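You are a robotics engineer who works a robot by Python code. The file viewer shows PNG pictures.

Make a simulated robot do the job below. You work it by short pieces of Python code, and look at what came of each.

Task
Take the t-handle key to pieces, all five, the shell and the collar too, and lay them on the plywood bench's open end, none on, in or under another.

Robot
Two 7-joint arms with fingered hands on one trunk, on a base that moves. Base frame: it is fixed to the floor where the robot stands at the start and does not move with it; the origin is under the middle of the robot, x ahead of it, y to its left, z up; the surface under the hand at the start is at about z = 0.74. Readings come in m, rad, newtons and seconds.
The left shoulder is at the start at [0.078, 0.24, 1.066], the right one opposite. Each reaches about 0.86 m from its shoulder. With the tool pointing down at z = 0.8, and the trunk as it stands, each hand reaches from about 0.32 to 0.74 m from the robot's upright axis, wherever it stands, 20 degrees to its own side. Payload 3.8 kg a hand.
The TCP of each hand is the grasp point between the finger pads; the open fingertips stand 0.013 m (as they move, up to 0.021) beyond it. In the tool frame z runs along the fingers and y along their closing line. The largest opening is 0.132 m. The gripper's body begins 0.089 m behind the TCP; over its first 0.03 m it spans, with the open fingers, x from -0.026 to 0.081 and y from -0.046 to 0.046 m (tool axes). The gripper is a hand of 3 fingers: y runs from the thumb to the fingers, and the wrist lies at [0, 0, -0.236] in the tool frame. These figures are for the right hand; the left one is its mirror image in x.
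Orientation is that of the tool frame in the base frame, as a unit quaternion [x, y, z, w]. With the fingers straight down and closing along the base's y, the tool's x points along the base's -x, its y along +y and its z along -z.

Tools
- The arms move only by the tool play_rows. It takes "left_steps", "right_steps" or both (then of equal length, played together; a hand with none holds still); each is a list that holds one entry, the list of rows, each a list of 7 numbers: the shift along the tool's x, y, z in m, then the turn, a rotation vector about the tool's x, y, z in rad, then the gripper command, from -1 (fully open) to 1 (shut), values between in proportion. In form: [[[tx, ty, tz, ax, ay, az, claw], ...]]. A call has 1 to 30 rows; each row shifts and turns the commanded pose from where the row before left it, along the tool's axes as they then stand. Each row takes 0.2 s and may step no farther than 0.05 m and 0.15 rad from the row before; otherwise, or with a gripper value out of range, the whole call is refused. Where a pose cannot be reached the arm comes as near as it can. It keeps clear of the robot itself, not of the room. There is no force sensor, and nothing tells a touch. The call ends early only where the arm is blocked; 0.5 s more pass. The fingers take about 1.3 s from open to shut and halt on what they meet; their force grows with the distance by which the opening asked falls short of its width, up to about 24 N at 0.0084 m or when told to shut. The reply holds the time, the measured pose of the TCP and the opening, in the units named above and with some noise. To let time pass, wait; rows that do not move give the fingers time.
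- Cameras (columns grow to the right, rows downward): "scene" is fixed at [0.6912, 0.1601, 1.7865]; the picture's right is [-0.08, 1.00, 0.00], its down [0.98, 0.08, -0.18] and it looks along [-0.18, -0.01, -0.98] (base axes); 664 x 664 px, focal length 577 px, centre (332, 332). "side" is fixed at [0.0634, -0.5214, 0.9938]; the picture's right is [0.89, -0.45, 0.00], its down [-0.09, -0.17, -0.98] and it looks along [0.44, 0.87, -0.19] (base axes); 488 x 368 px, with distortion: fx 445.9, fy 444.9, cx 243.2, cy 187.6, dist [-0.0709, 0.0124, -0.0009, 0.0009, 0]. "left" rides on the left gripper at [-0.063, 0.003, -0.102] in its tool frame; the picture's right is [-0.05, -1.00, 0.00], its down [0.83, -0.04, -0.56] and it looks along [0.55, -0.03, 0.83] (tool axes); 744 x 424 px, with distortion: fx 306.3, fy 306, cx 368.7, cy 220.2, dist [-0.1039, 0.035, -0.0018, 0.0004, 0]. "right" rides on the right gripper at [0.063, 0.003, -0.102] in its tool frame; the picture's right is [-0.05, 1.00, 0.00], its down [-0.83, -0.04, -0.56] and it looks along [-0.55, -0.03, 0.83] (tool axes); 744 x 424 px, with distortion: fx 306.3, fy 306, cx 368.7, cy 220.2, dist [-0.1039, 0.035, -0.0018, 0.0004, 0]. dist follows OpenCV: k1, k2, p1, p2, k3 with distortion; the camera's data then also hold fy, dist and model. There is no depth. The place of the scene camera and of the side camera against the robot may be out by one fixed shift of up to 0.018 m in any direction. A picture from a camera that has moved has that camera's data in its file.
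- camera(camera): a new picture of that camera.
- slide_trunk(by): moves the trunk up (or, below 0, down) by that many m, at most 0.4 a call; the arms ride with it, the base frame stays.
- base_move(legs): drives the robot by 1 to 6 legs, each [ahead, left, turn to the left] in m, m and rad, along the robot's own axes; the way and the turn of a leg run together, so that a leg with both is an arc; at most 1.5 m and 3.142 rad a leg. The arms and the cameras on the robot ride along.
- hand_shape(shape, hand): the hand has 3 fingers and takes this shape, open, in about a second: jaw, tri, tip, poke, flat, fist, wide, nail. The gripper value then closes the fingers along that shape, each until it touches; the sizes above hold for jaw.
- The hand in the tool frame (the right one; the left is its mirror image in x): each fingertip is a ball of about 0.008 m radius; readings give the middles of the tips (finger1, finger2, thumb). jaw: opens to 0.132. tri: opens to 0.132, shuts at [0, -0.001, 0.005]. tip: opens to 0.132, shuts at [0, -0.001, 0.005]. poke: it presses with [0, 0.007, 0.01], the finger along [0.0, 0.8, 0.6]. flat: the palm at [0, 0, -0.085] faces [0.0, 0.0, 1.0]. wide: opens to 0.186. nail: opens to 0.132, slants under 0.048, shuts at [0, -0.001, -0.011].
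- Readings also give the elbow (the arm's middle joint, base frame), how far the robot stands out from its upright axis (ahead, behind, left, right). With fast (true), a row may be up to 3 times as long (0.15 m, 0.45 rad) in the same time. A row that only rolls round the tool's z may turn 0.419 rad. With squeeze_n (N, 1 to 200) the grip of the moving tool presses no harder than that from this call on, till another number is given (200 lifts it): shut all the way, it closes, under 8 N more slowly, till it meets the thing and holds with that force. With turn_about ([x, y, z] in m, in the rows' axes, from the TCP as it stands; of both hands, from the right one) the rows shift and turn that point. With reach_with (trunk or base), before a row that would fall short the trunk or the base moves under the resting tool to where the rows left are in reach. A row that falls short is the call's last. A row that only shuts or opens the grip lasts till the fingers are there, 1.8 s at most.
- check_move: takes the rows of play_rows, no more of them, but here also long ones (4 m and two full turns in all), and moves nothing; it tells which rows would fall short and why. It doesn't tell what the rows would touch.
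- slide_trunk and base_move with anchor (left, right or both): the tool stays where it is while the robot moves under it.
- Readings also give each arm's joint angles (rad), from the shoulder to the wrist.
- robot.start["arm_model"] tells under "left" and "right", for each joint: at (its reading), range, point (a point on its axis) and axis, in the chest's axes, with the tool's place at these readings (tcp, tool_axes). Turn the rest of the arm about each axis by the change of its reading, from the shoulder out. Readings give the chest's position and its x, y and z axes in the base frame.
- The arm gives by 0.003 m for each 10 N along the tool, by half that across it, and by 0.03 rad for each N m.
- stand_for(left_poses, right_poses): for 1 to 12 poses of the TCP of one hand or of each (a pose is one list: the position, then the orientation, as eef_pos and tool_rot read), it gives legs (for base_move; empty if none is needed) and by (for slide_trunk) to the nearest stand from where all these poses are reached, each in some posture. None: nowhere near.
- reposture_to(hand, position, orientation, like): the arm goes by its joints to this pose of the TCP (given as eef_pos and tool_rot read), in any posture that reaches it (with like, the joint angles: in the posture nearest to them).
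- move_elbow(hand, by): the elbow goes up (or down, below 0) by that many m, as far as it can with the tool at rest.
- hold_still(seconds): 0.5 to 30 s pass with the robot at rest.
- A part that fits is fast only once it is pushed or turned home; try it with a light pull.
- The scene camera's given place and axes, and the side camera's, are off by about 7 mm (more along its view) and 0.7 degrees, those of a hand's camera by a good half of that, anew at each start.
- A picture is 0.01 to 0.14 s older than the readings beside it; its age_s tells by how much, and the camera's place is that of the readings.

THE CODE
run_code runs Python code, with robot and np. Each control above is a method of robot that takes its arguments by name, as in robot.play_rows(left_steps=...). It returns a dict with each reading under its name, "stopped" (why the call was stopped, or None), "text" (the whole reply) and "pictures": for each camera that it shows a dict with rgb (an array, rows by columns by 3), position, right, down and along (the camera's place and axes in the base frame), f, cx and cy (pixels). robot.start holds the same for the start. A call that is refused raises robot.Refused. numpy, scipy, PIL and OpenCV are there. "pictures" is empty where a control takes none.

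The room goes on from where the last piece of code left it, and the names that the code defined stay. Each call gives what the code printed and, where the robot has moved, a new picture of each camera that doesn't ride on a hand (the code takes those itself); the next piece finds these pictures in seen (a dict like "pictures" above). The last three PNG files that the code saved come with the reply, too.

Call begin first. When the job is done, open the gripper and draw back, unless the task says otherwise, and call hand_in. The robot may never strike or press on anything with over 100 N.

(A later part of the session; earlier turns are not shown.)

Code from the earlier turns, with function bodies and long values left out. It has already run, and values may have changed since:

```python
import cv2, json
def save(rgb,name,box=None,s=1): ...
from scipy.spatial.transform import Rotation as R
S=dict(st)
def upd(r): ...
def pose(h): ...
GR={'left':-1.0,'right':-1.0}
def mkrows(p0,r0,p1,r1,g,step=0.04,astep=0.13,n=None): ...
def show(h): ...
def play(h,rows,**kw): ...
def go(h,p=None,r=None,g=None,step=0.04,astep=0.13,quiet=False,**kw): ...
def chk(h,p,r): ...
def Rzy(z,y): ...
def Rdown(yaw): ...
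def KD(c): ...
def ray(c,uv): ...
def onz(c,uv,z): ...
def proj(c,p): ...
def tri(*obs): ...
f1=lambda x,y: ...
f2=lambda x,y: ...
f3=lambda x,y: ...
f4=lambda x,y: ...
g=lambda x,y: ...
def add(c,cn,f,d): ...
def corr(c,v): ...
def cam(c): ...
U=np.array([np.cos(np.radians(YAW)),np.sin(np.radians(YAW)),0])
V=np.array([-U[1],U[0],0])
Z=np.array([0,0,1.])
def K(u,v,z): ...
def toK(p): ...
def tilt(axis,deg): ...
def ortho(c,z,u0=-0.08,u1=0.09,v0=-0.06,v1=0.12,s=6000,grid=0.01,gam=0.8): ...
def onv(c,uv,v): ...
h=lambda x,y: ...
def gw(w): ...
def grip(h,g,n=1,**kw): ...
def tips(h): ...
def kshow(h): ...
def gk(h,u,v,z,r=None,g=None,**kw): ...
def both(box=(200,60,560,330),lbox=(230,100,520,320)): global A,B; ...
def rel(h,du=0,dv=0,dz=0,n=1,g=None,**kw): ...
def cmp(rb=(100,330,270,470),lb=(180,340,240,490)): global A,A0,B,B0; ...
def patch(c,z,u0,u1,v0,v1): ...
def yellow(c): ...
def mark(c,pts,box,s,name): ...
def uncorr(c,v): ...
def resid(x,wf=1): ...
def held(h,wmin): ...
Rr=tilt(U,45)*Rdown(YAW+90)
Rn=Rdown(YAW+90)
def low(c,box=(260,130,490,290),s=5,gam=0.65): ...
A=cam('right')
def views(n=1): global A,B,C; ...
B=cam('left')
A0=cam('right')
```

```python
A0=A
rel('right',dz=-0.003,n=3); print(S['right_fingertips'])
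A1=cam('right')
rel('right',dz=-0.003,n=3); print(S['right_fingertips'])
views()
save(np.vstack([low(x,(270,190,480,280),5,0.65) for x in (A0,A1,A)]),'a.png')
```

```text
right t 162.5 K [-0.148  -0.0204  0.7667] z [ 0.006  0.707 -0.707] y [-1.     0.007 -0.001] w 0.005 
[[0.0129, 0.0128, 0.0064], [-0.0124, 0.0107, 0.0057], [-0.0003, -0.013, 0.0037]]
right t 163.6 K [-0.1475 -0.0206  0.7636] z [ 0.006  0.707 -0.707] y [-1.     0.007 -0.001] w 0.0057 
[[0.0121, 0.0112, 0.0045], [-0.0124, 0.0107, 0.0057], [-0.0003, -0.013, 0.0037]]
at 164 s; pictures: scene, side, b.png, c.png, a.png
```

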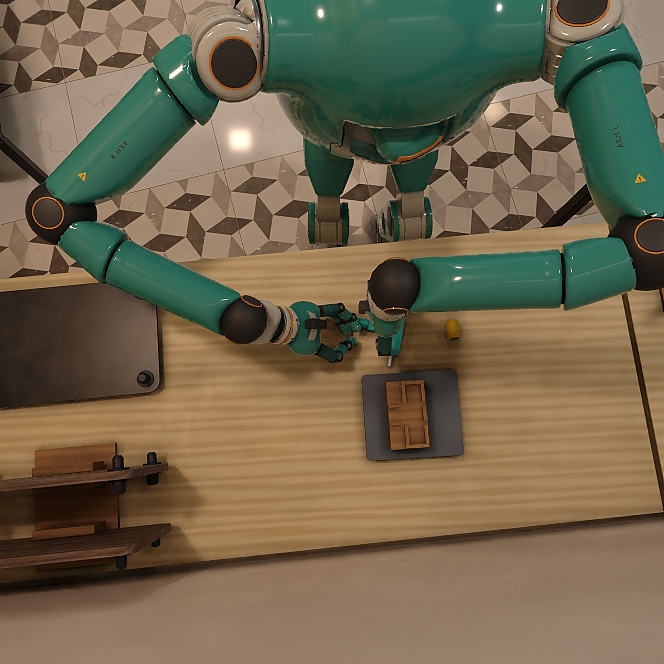

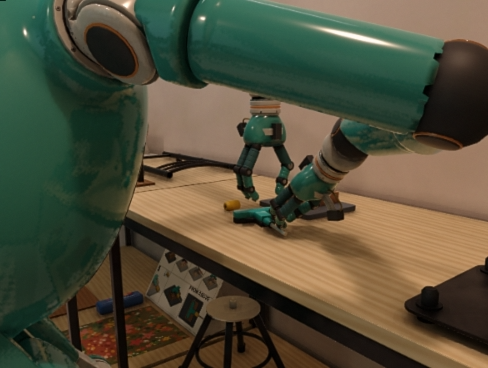

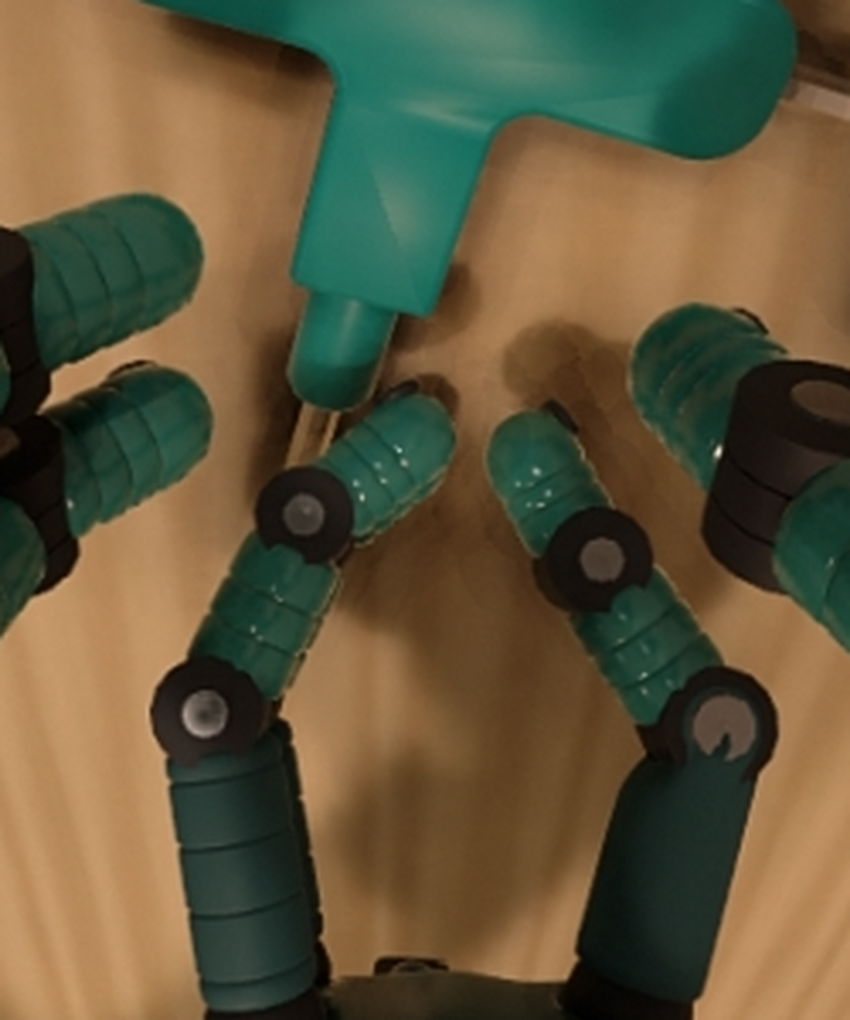

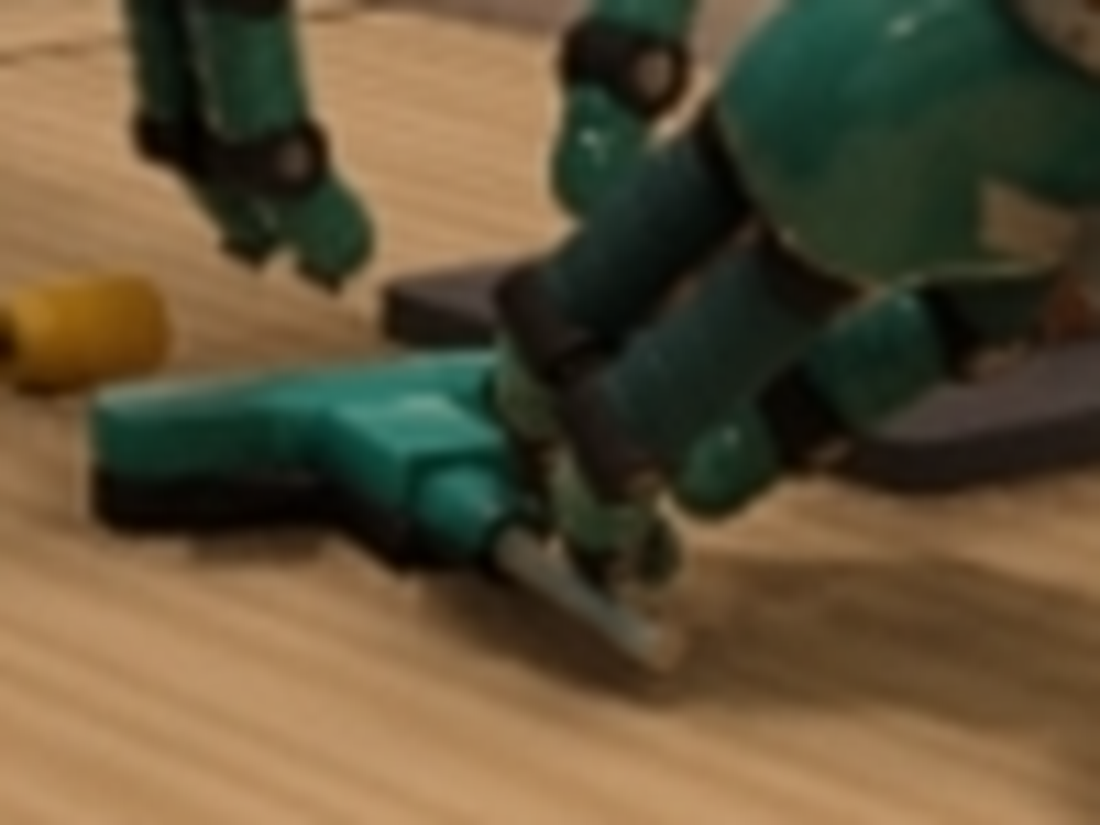

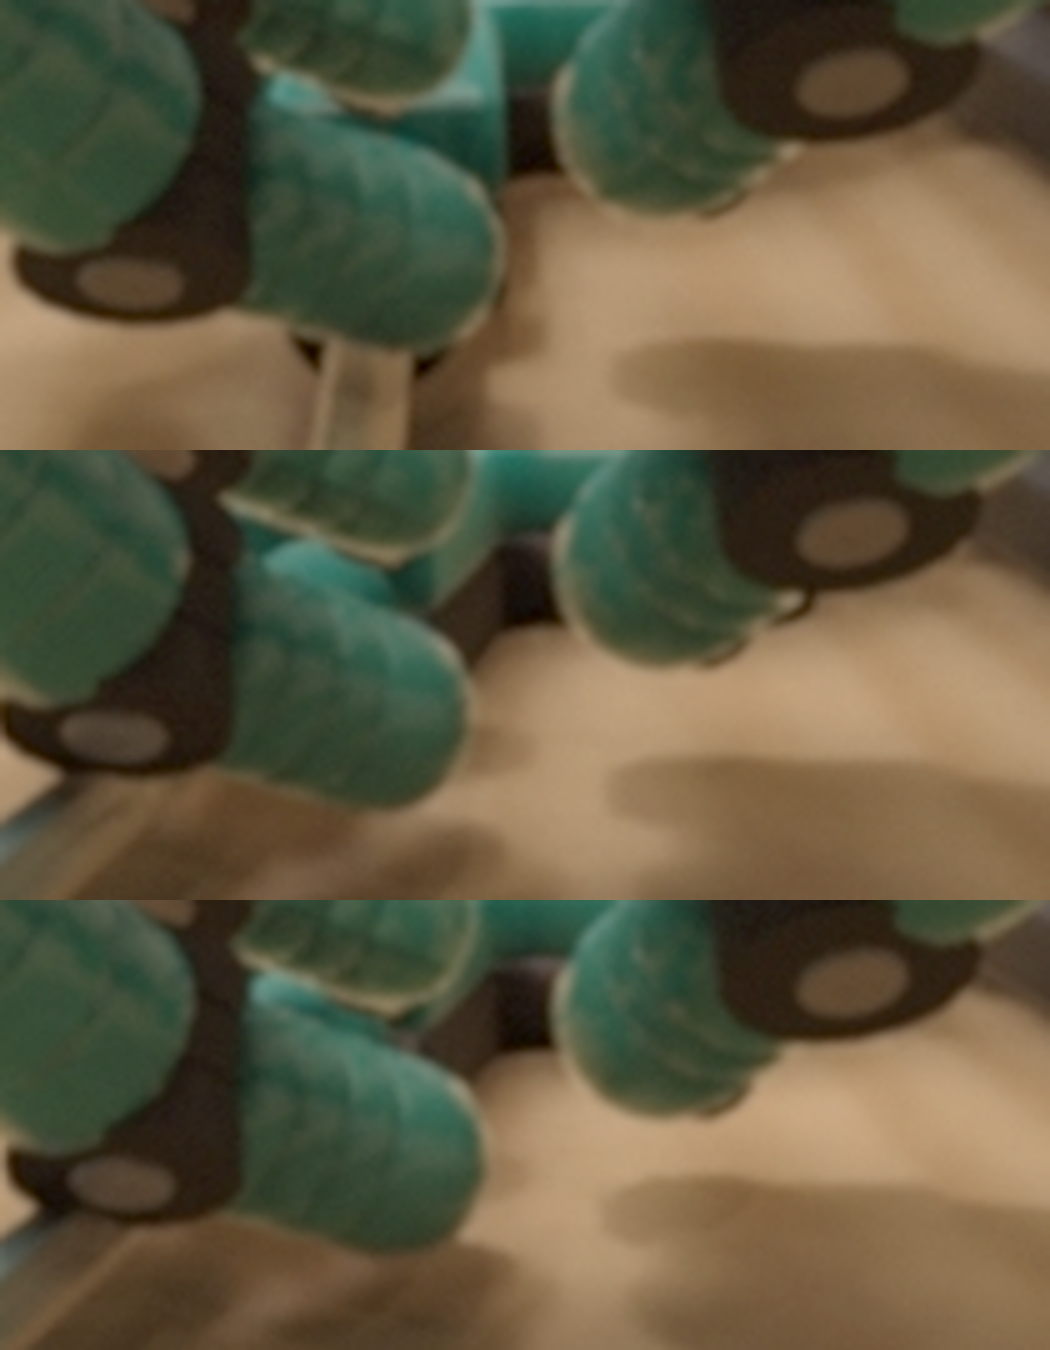

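```python
rel('right',dz=0.025,n=6)
gk('right',-0.15,-0.07,0.82,Rr,step=0.02)
upd(robot.hand_shape(shape='nail',hand='right')); GR['right']=-1
grip('right',gw(0.006))
B=cam('left'); save(ortho(B,0.756,-0.24,-0.07,-0.085,0.095),'c.png'); save(B['rgb'],'b.png',(200,150,540,424),3.4)
```

```text
right t 165.2 K [-0.1479 -0.0206  0.7879] z [ 0.005  0.707 -0.707] y [-1.     0.005 -0.003] w 0.0058 
right t 166.3 K [-0.1498 -0.0705  0.8211] z [-0.002  0.704 -0.71 ] y [-1.    -0.004 -0.001] w 0.0058 
right w 0.0066 tips [[0.0117, 0.0109, -0.0112], [-0.0112, 0.011, -0.0108], [0.0002, -0.0124, -0.0118]]
at 170 s; pictures: scene, side, c.png, b.png
```

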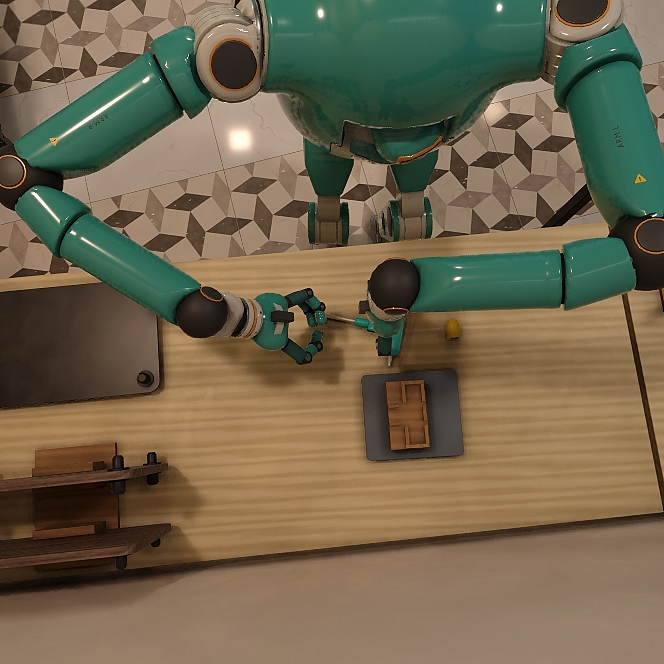

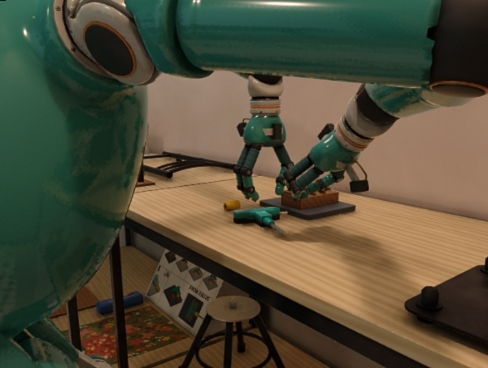

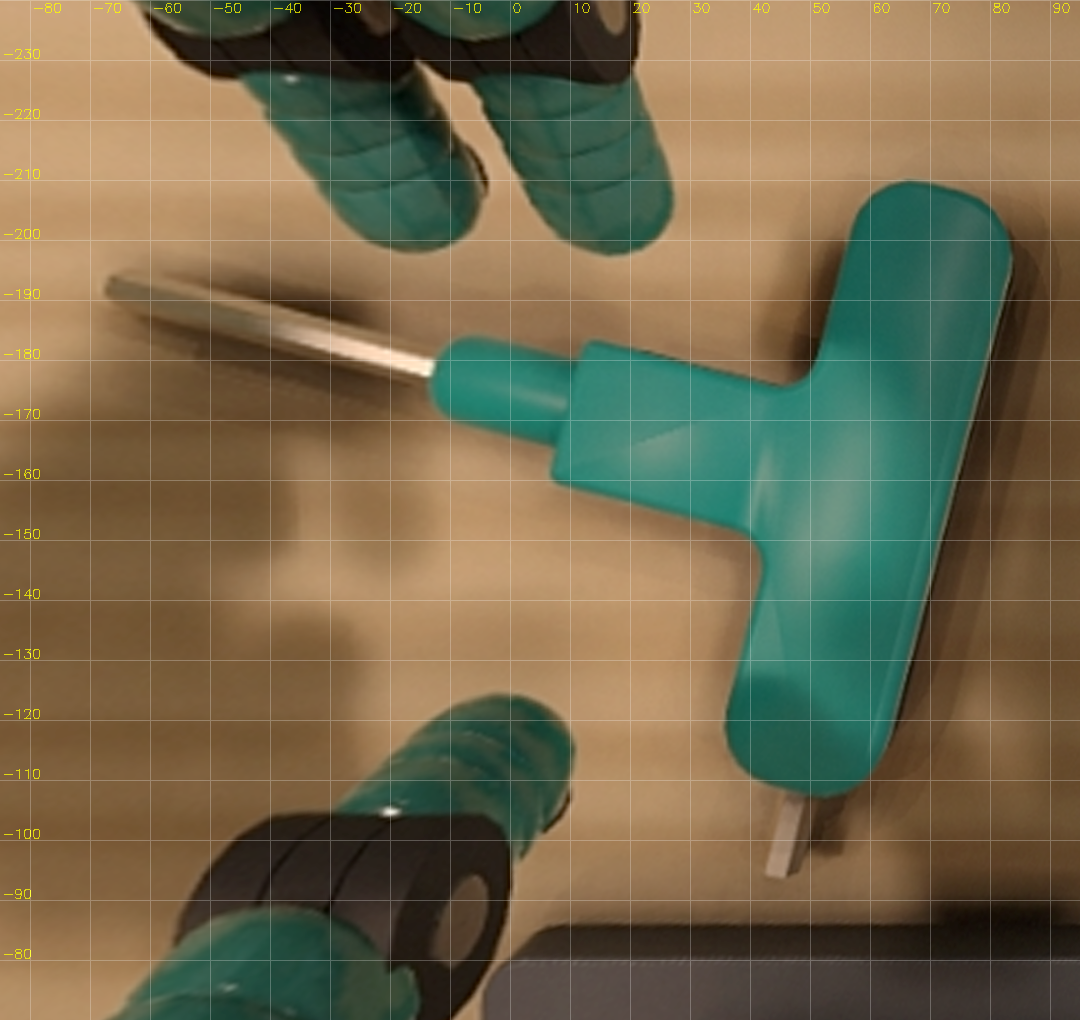

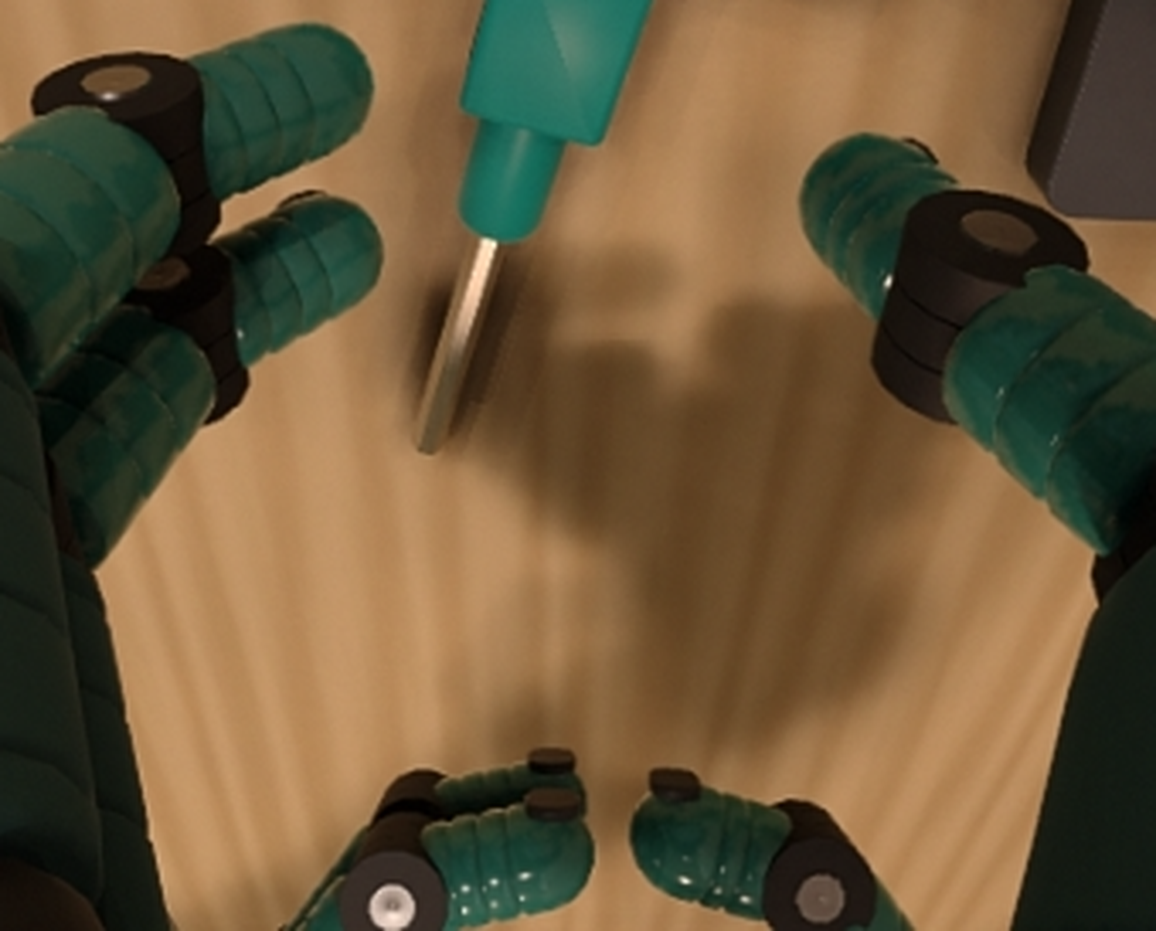

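```python
ky=-14.5
Rz=R.from_euler('z',ky,degrees=True)
U2,V2=Rz.apply(U),Rz.apply(V)
N0=K(-0.1665,0.0156,0)   # neck front centre
def Q(a,b,z): return N0+a*U2+b*V2+z*Z
def toQ(p): d=np.array(p)-N0; return np.array([d@U2,d@V2,d[2]]).round(4)
Rh=Rz*Rr; Rp=Rz*Rn
def Htcp(a,b,ztop): return Q(a,b,ztop+0.008)-Rh.apply([0.012,0.021,-0.0155])
print(toK(Htcp(0,-0.039,0.7543)))
chk('right',Htcp(0,-0.039,0.75),Rh)
go('left',Q(0,0.0166,0.81),Rp)
go('right',Htcp(0,-0.06,0.79),Rh,step=0.02)
go('right',Htcp(0,-0.040,0.764),Rh,step=0.01); print(S['right_elbow'])
views()
```

```text
[-0.1511 -0.0086  0.7598]
every row is in reach
right fingertips at the last pose, as now bent (base frame): [[0.498, 0.177, 0.754], [0.5, 0.194, 0.771], [0.523, 0.182, 0.763]]
left t 171.0 p [0.4931 0.2305 0.8096] x [-0.12  -0.993 -0.004] y [-0.993  0.12   0.004] z [-0.004  0.004 -1.   ] w 0.05 stop None
right t 172.0 p [0.5079 0.173  0.7942] x [-0.088 -0.699 -0.71 ] y [-0.992  0.123  0.001] z [ 0.087  0.705 -0.704] w 0.0065 stop None
right t 173.4 p [0.5117 0.1893 0.77  ] x [-0.089 -0.7   -0.708] y [-0.992  0.127 -0.001] z [ 0.091  0.703 -0.706] w 0.0065 stop None
[0.4066, -0.2569, 0.9906]
at 173 s; pictures: scene, side, a.png, b.png, c.png
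```

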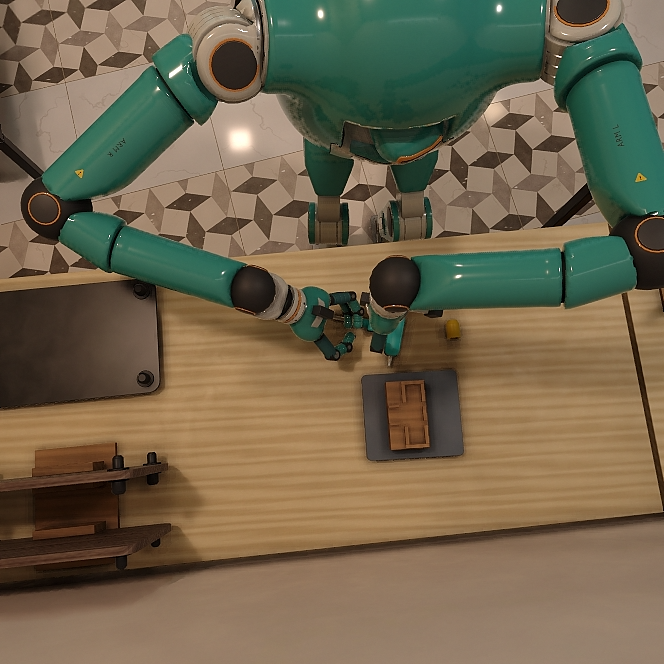

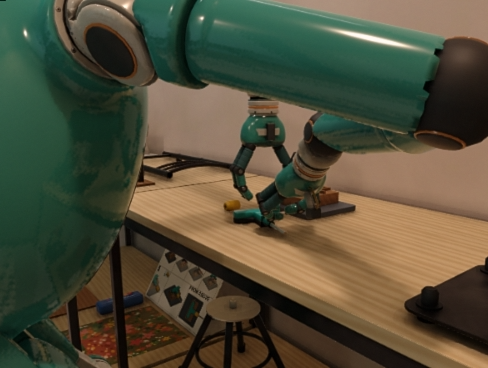

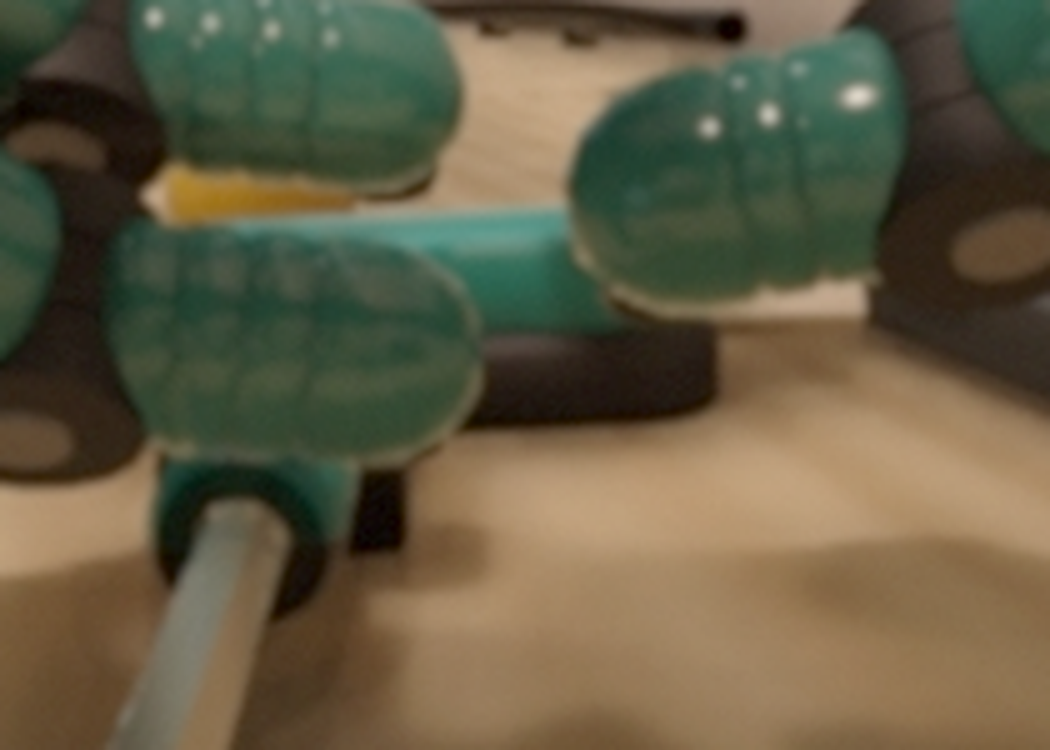

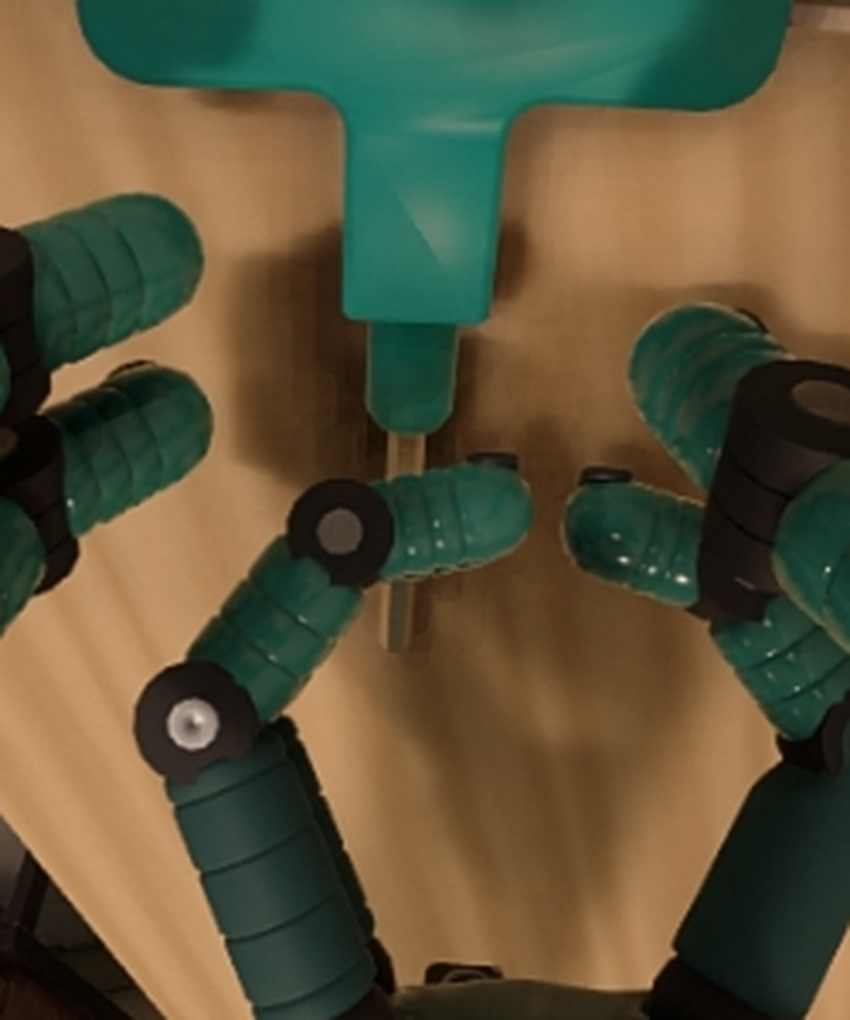

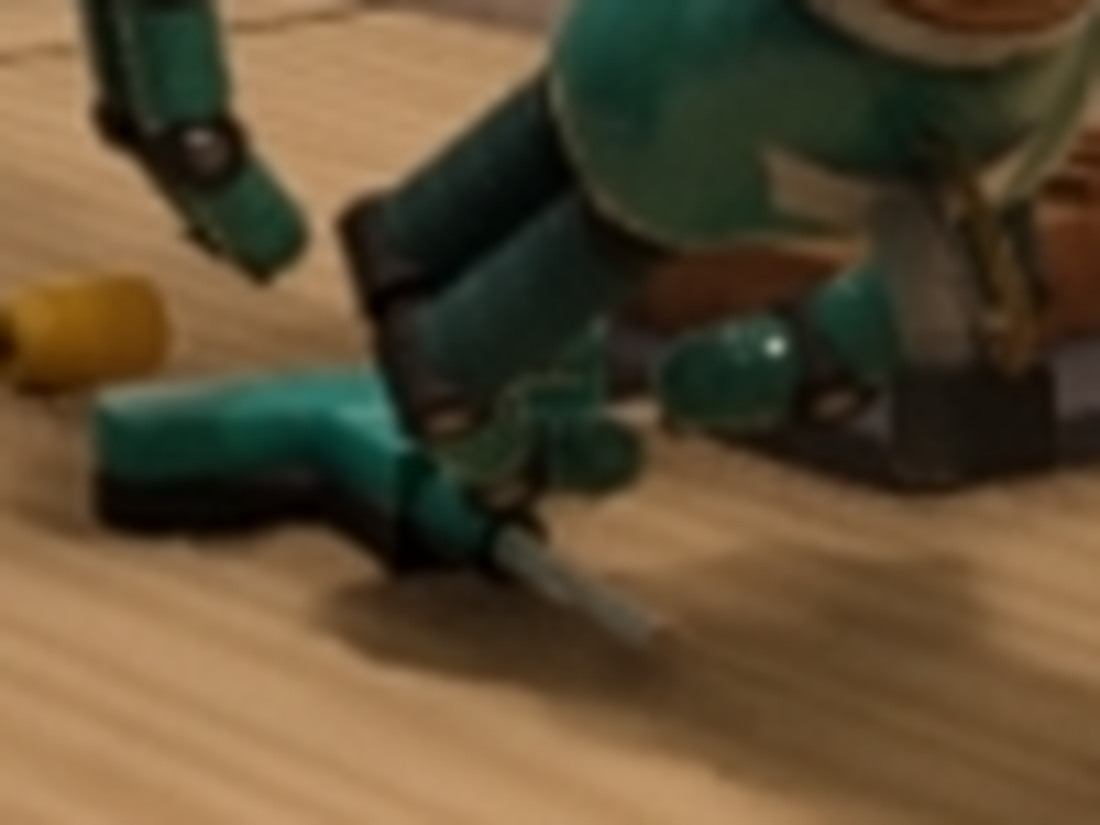

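```python
def relq(h,a=0,b=0,dz=0,n=1,g=None,**kw):
    p,r=pose(h); d=r.inv().apply(a*U2+b*V2+dz*Z)/n
    play(h,[[*map(float,d),0,0,0,float(GR[h] if g is None else g)]]*n,**kw); print(h,'Q',toQ(pose(h)[0]),'w',S[h+'_gripper_width'],'tips',S[h+'_fingertips'],S['stopped'] or '')
relq('right',a=-0.0015,dz=-0.004,n=2)
relq('right',dz=-0.005,n=4); A0=cam('right')
relq('right',dz=-0.003,n=3)
views()
save(np.vstack([low(x,(250,170,460,280),5,0.65) for x in (A0,A)]),'a.png')
```

```text
right Q [ 0.021  -0.0219  0.7668] w 0.0065 tips [[0.0117, 0.0109, -0.0112], [-0.0112, 0.011, -0.0108], [0.0001, -0.0123, -0.0123]] 
right Q [ 0.0204 -0.022   0.7606] w 0.0067 tips [[0.0117, 0.0109, -0.0112], [-0.0112, 0.011, -0.0108], [0.0001, -0.0123, -0.0123]] 
right Q [ 0.0219 -0.0225  0.7577] w 0.0066 tips [[0.0117, 0.0109, -0.0112], [-0.0112, 0.011, -0.0108], [0.0001, -0.0123, -0.0123]]
at 176 s; pictures: scene, side, b.png, c.png, a.png
```

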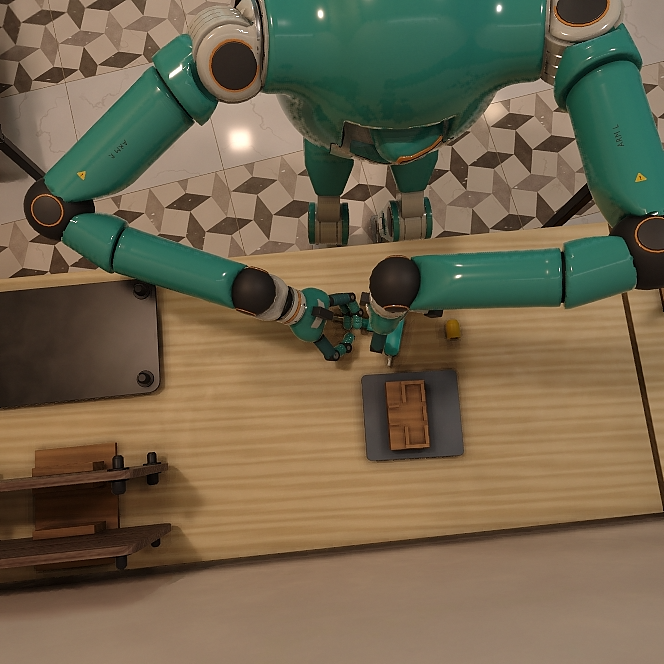

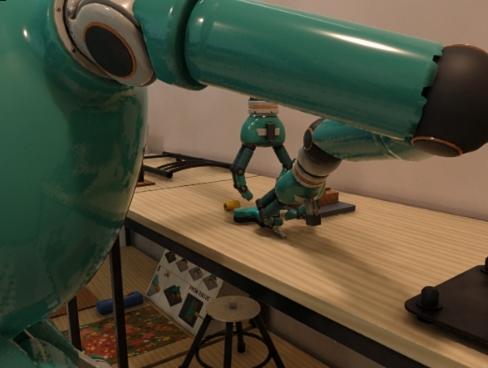

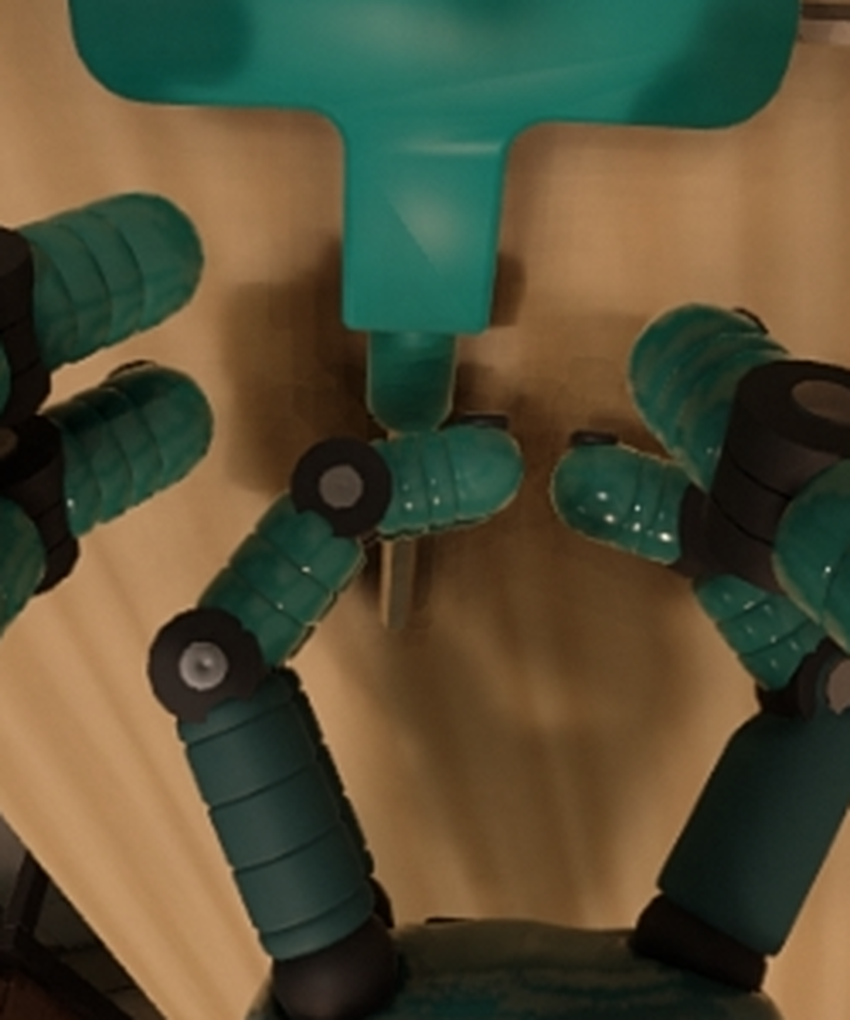

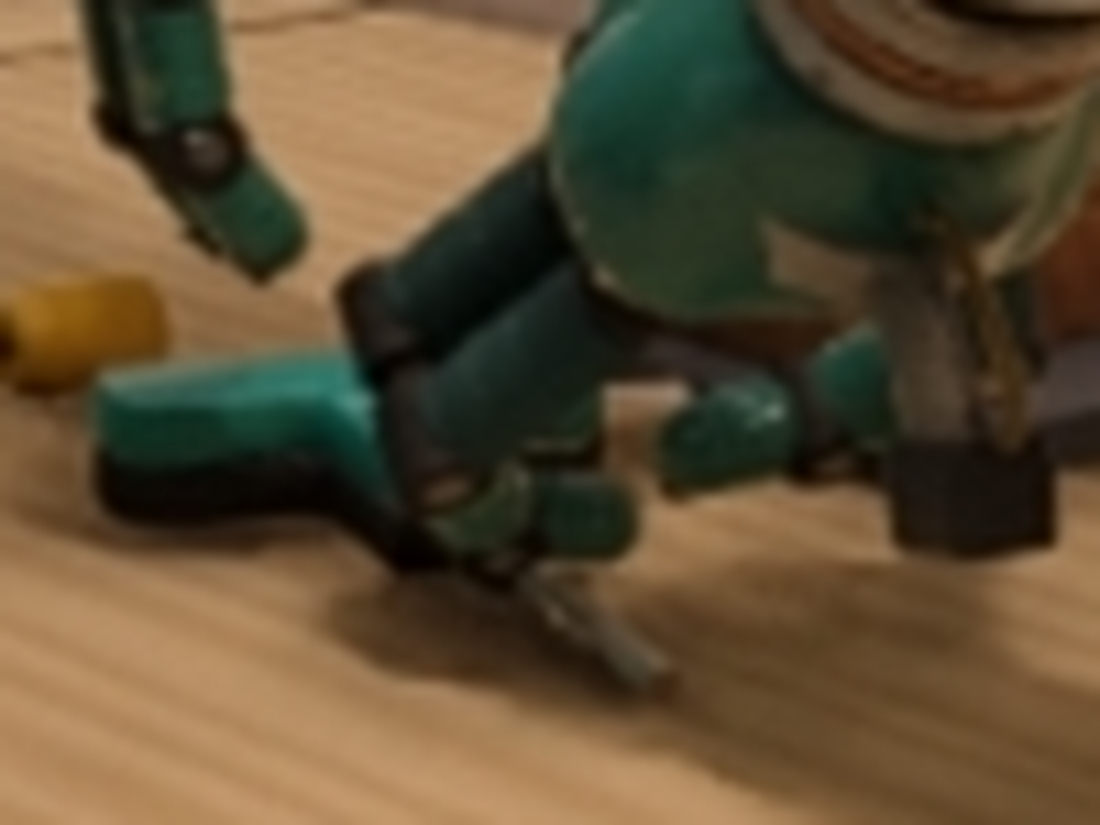

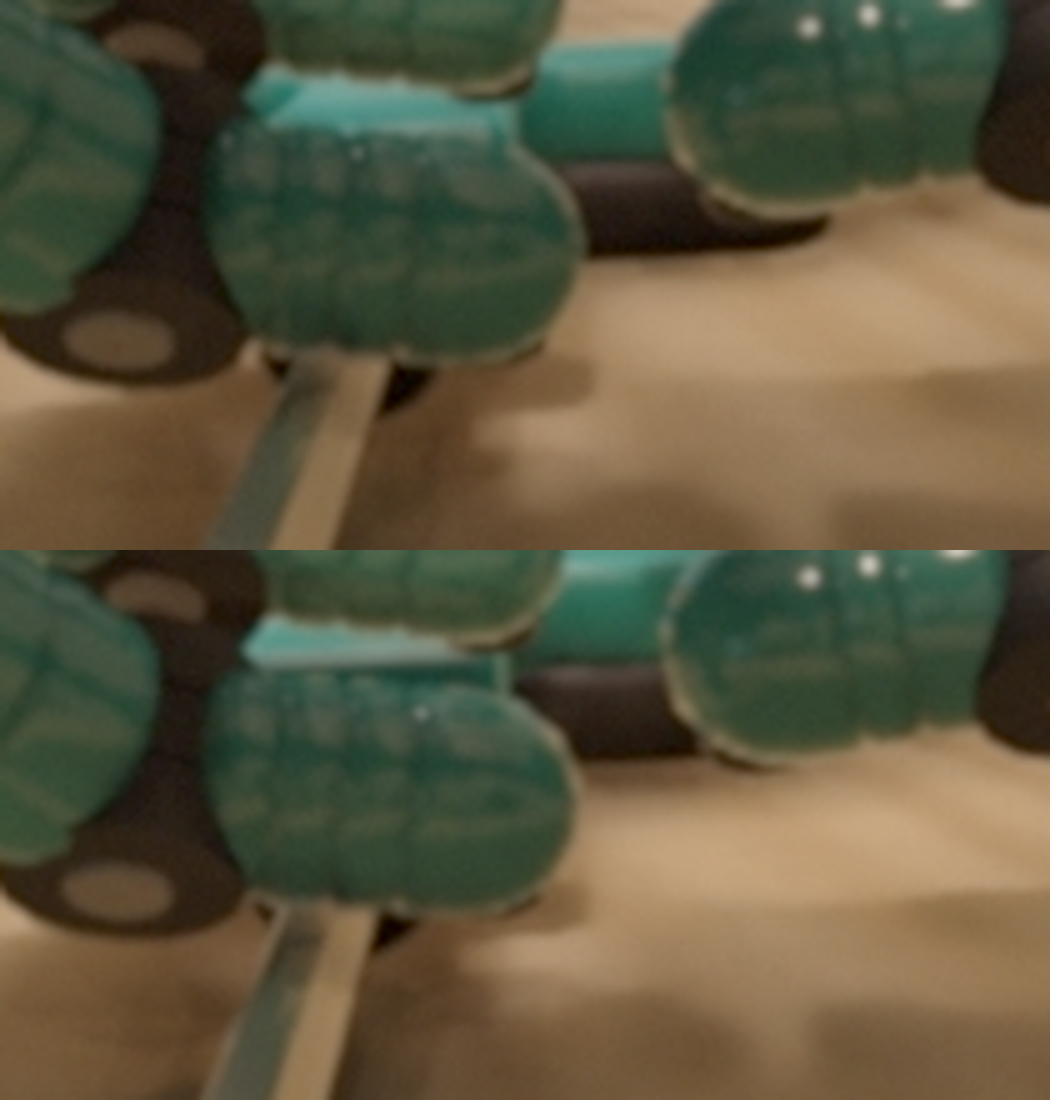

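```python
A0=A
relq('right',dz=-0.003,n=3); A1=cam('right')
go('left',Q(0,0.0155,0.785),Rp,step=0.01)
C=cam('side'); SC=cam('scene')
views()
save(np.vstack([low(x,(250,170,460,280),5,0.65) for x in (A0,A1)]),'a.png')
save(np.hstack([cv2.resize(C['rgb'][100:250,220:340].copy(),None,fx=6,fy=6,interpolation=cv2.INTER_CUBIC),cv2.resize(SC['rgb'][240:390,290:410].copy(),None,fx=6,fy=6,interpolation=cv2.INTER_CUBIC)]),'c.png')
```

```text
right Q [ 0.0204 -0.0224  0.758 ] w 0.0067 tips [[0.0117, 0.0109, -0.0112], [-0.0112, 0.011, -0.0108], [0.0001, -0.0123, -0.0123]] 
left t 178.7 p [0.4943 0.2289 0.785 ] x [-0.128 -0.992  0.001] y [-0.992  0.128 -0.002] z [ 0.001 -0.002 -1.   ] w 0.05 stop None
at 179 s; pictures: scene, side, b.png, a.png, c.png
```

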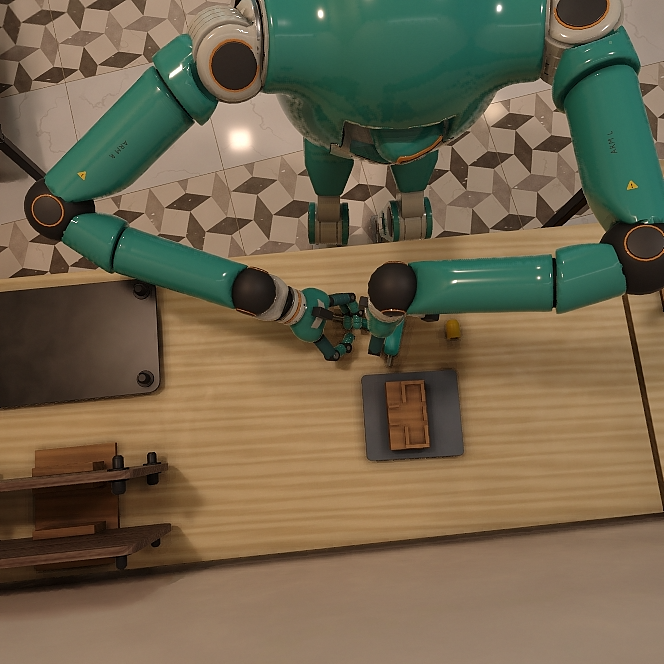

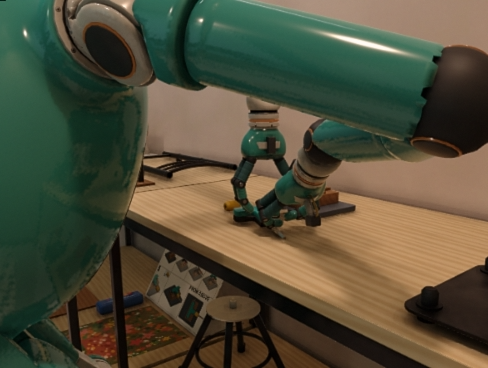

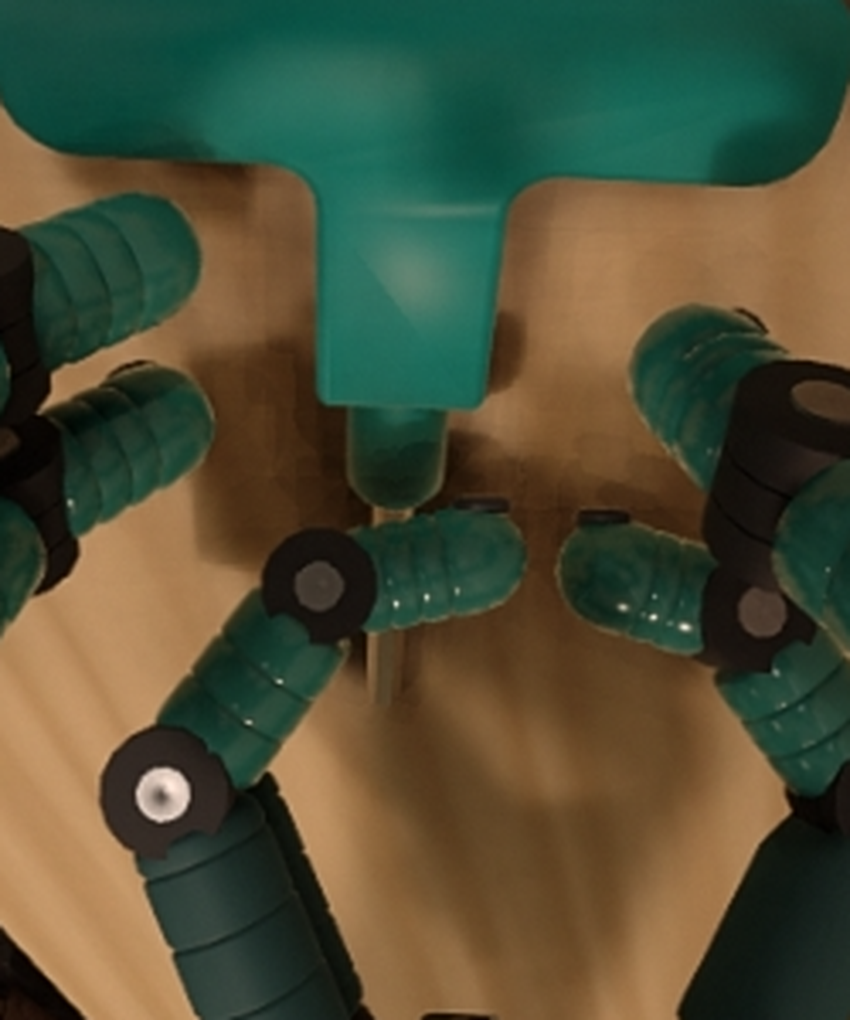

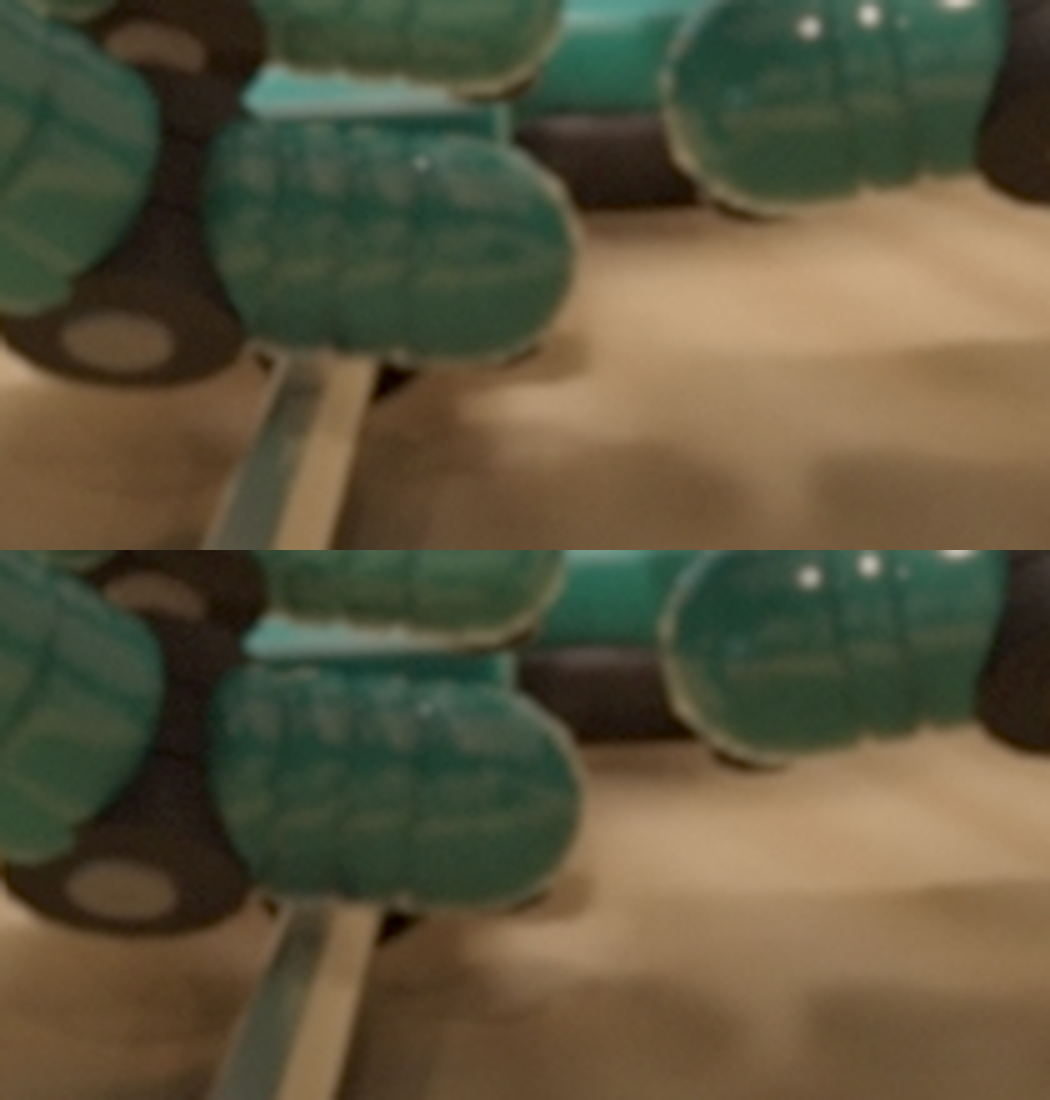

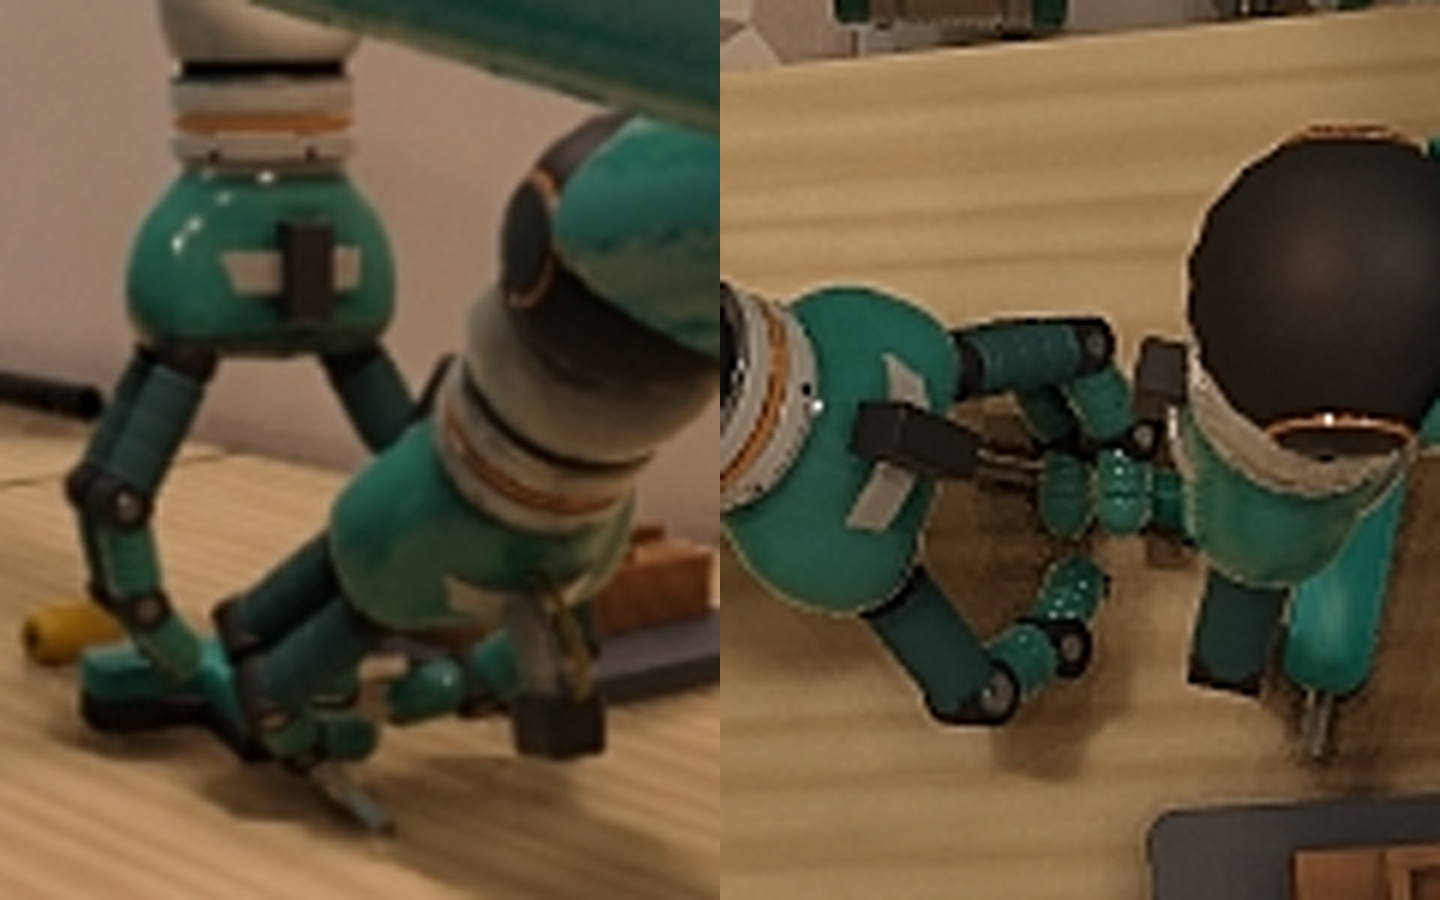

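```python
go('left',Q(-0.001,0.0145,0.7655),Rp,step=0.007); print(toQ(pose('left')[0]))
views()
save(low(A,(230,130,470,280),5,0.6),'a.png'); save(B['rgb'],'b.png',(220,40,540,330),3.3)
```

```text
left t 179.8 p [0.4931 0.2272 0.7671] x [-0.128 -0.992  0.001] y [-0.992  0.128 -0.002] z [ 0.001 -0.002 -1.   ] w 0.05 stop None
[-0.0009  0.0136  0.7671]
at 180 s; pictures: scene, side, c.png, a.png, b.png
```

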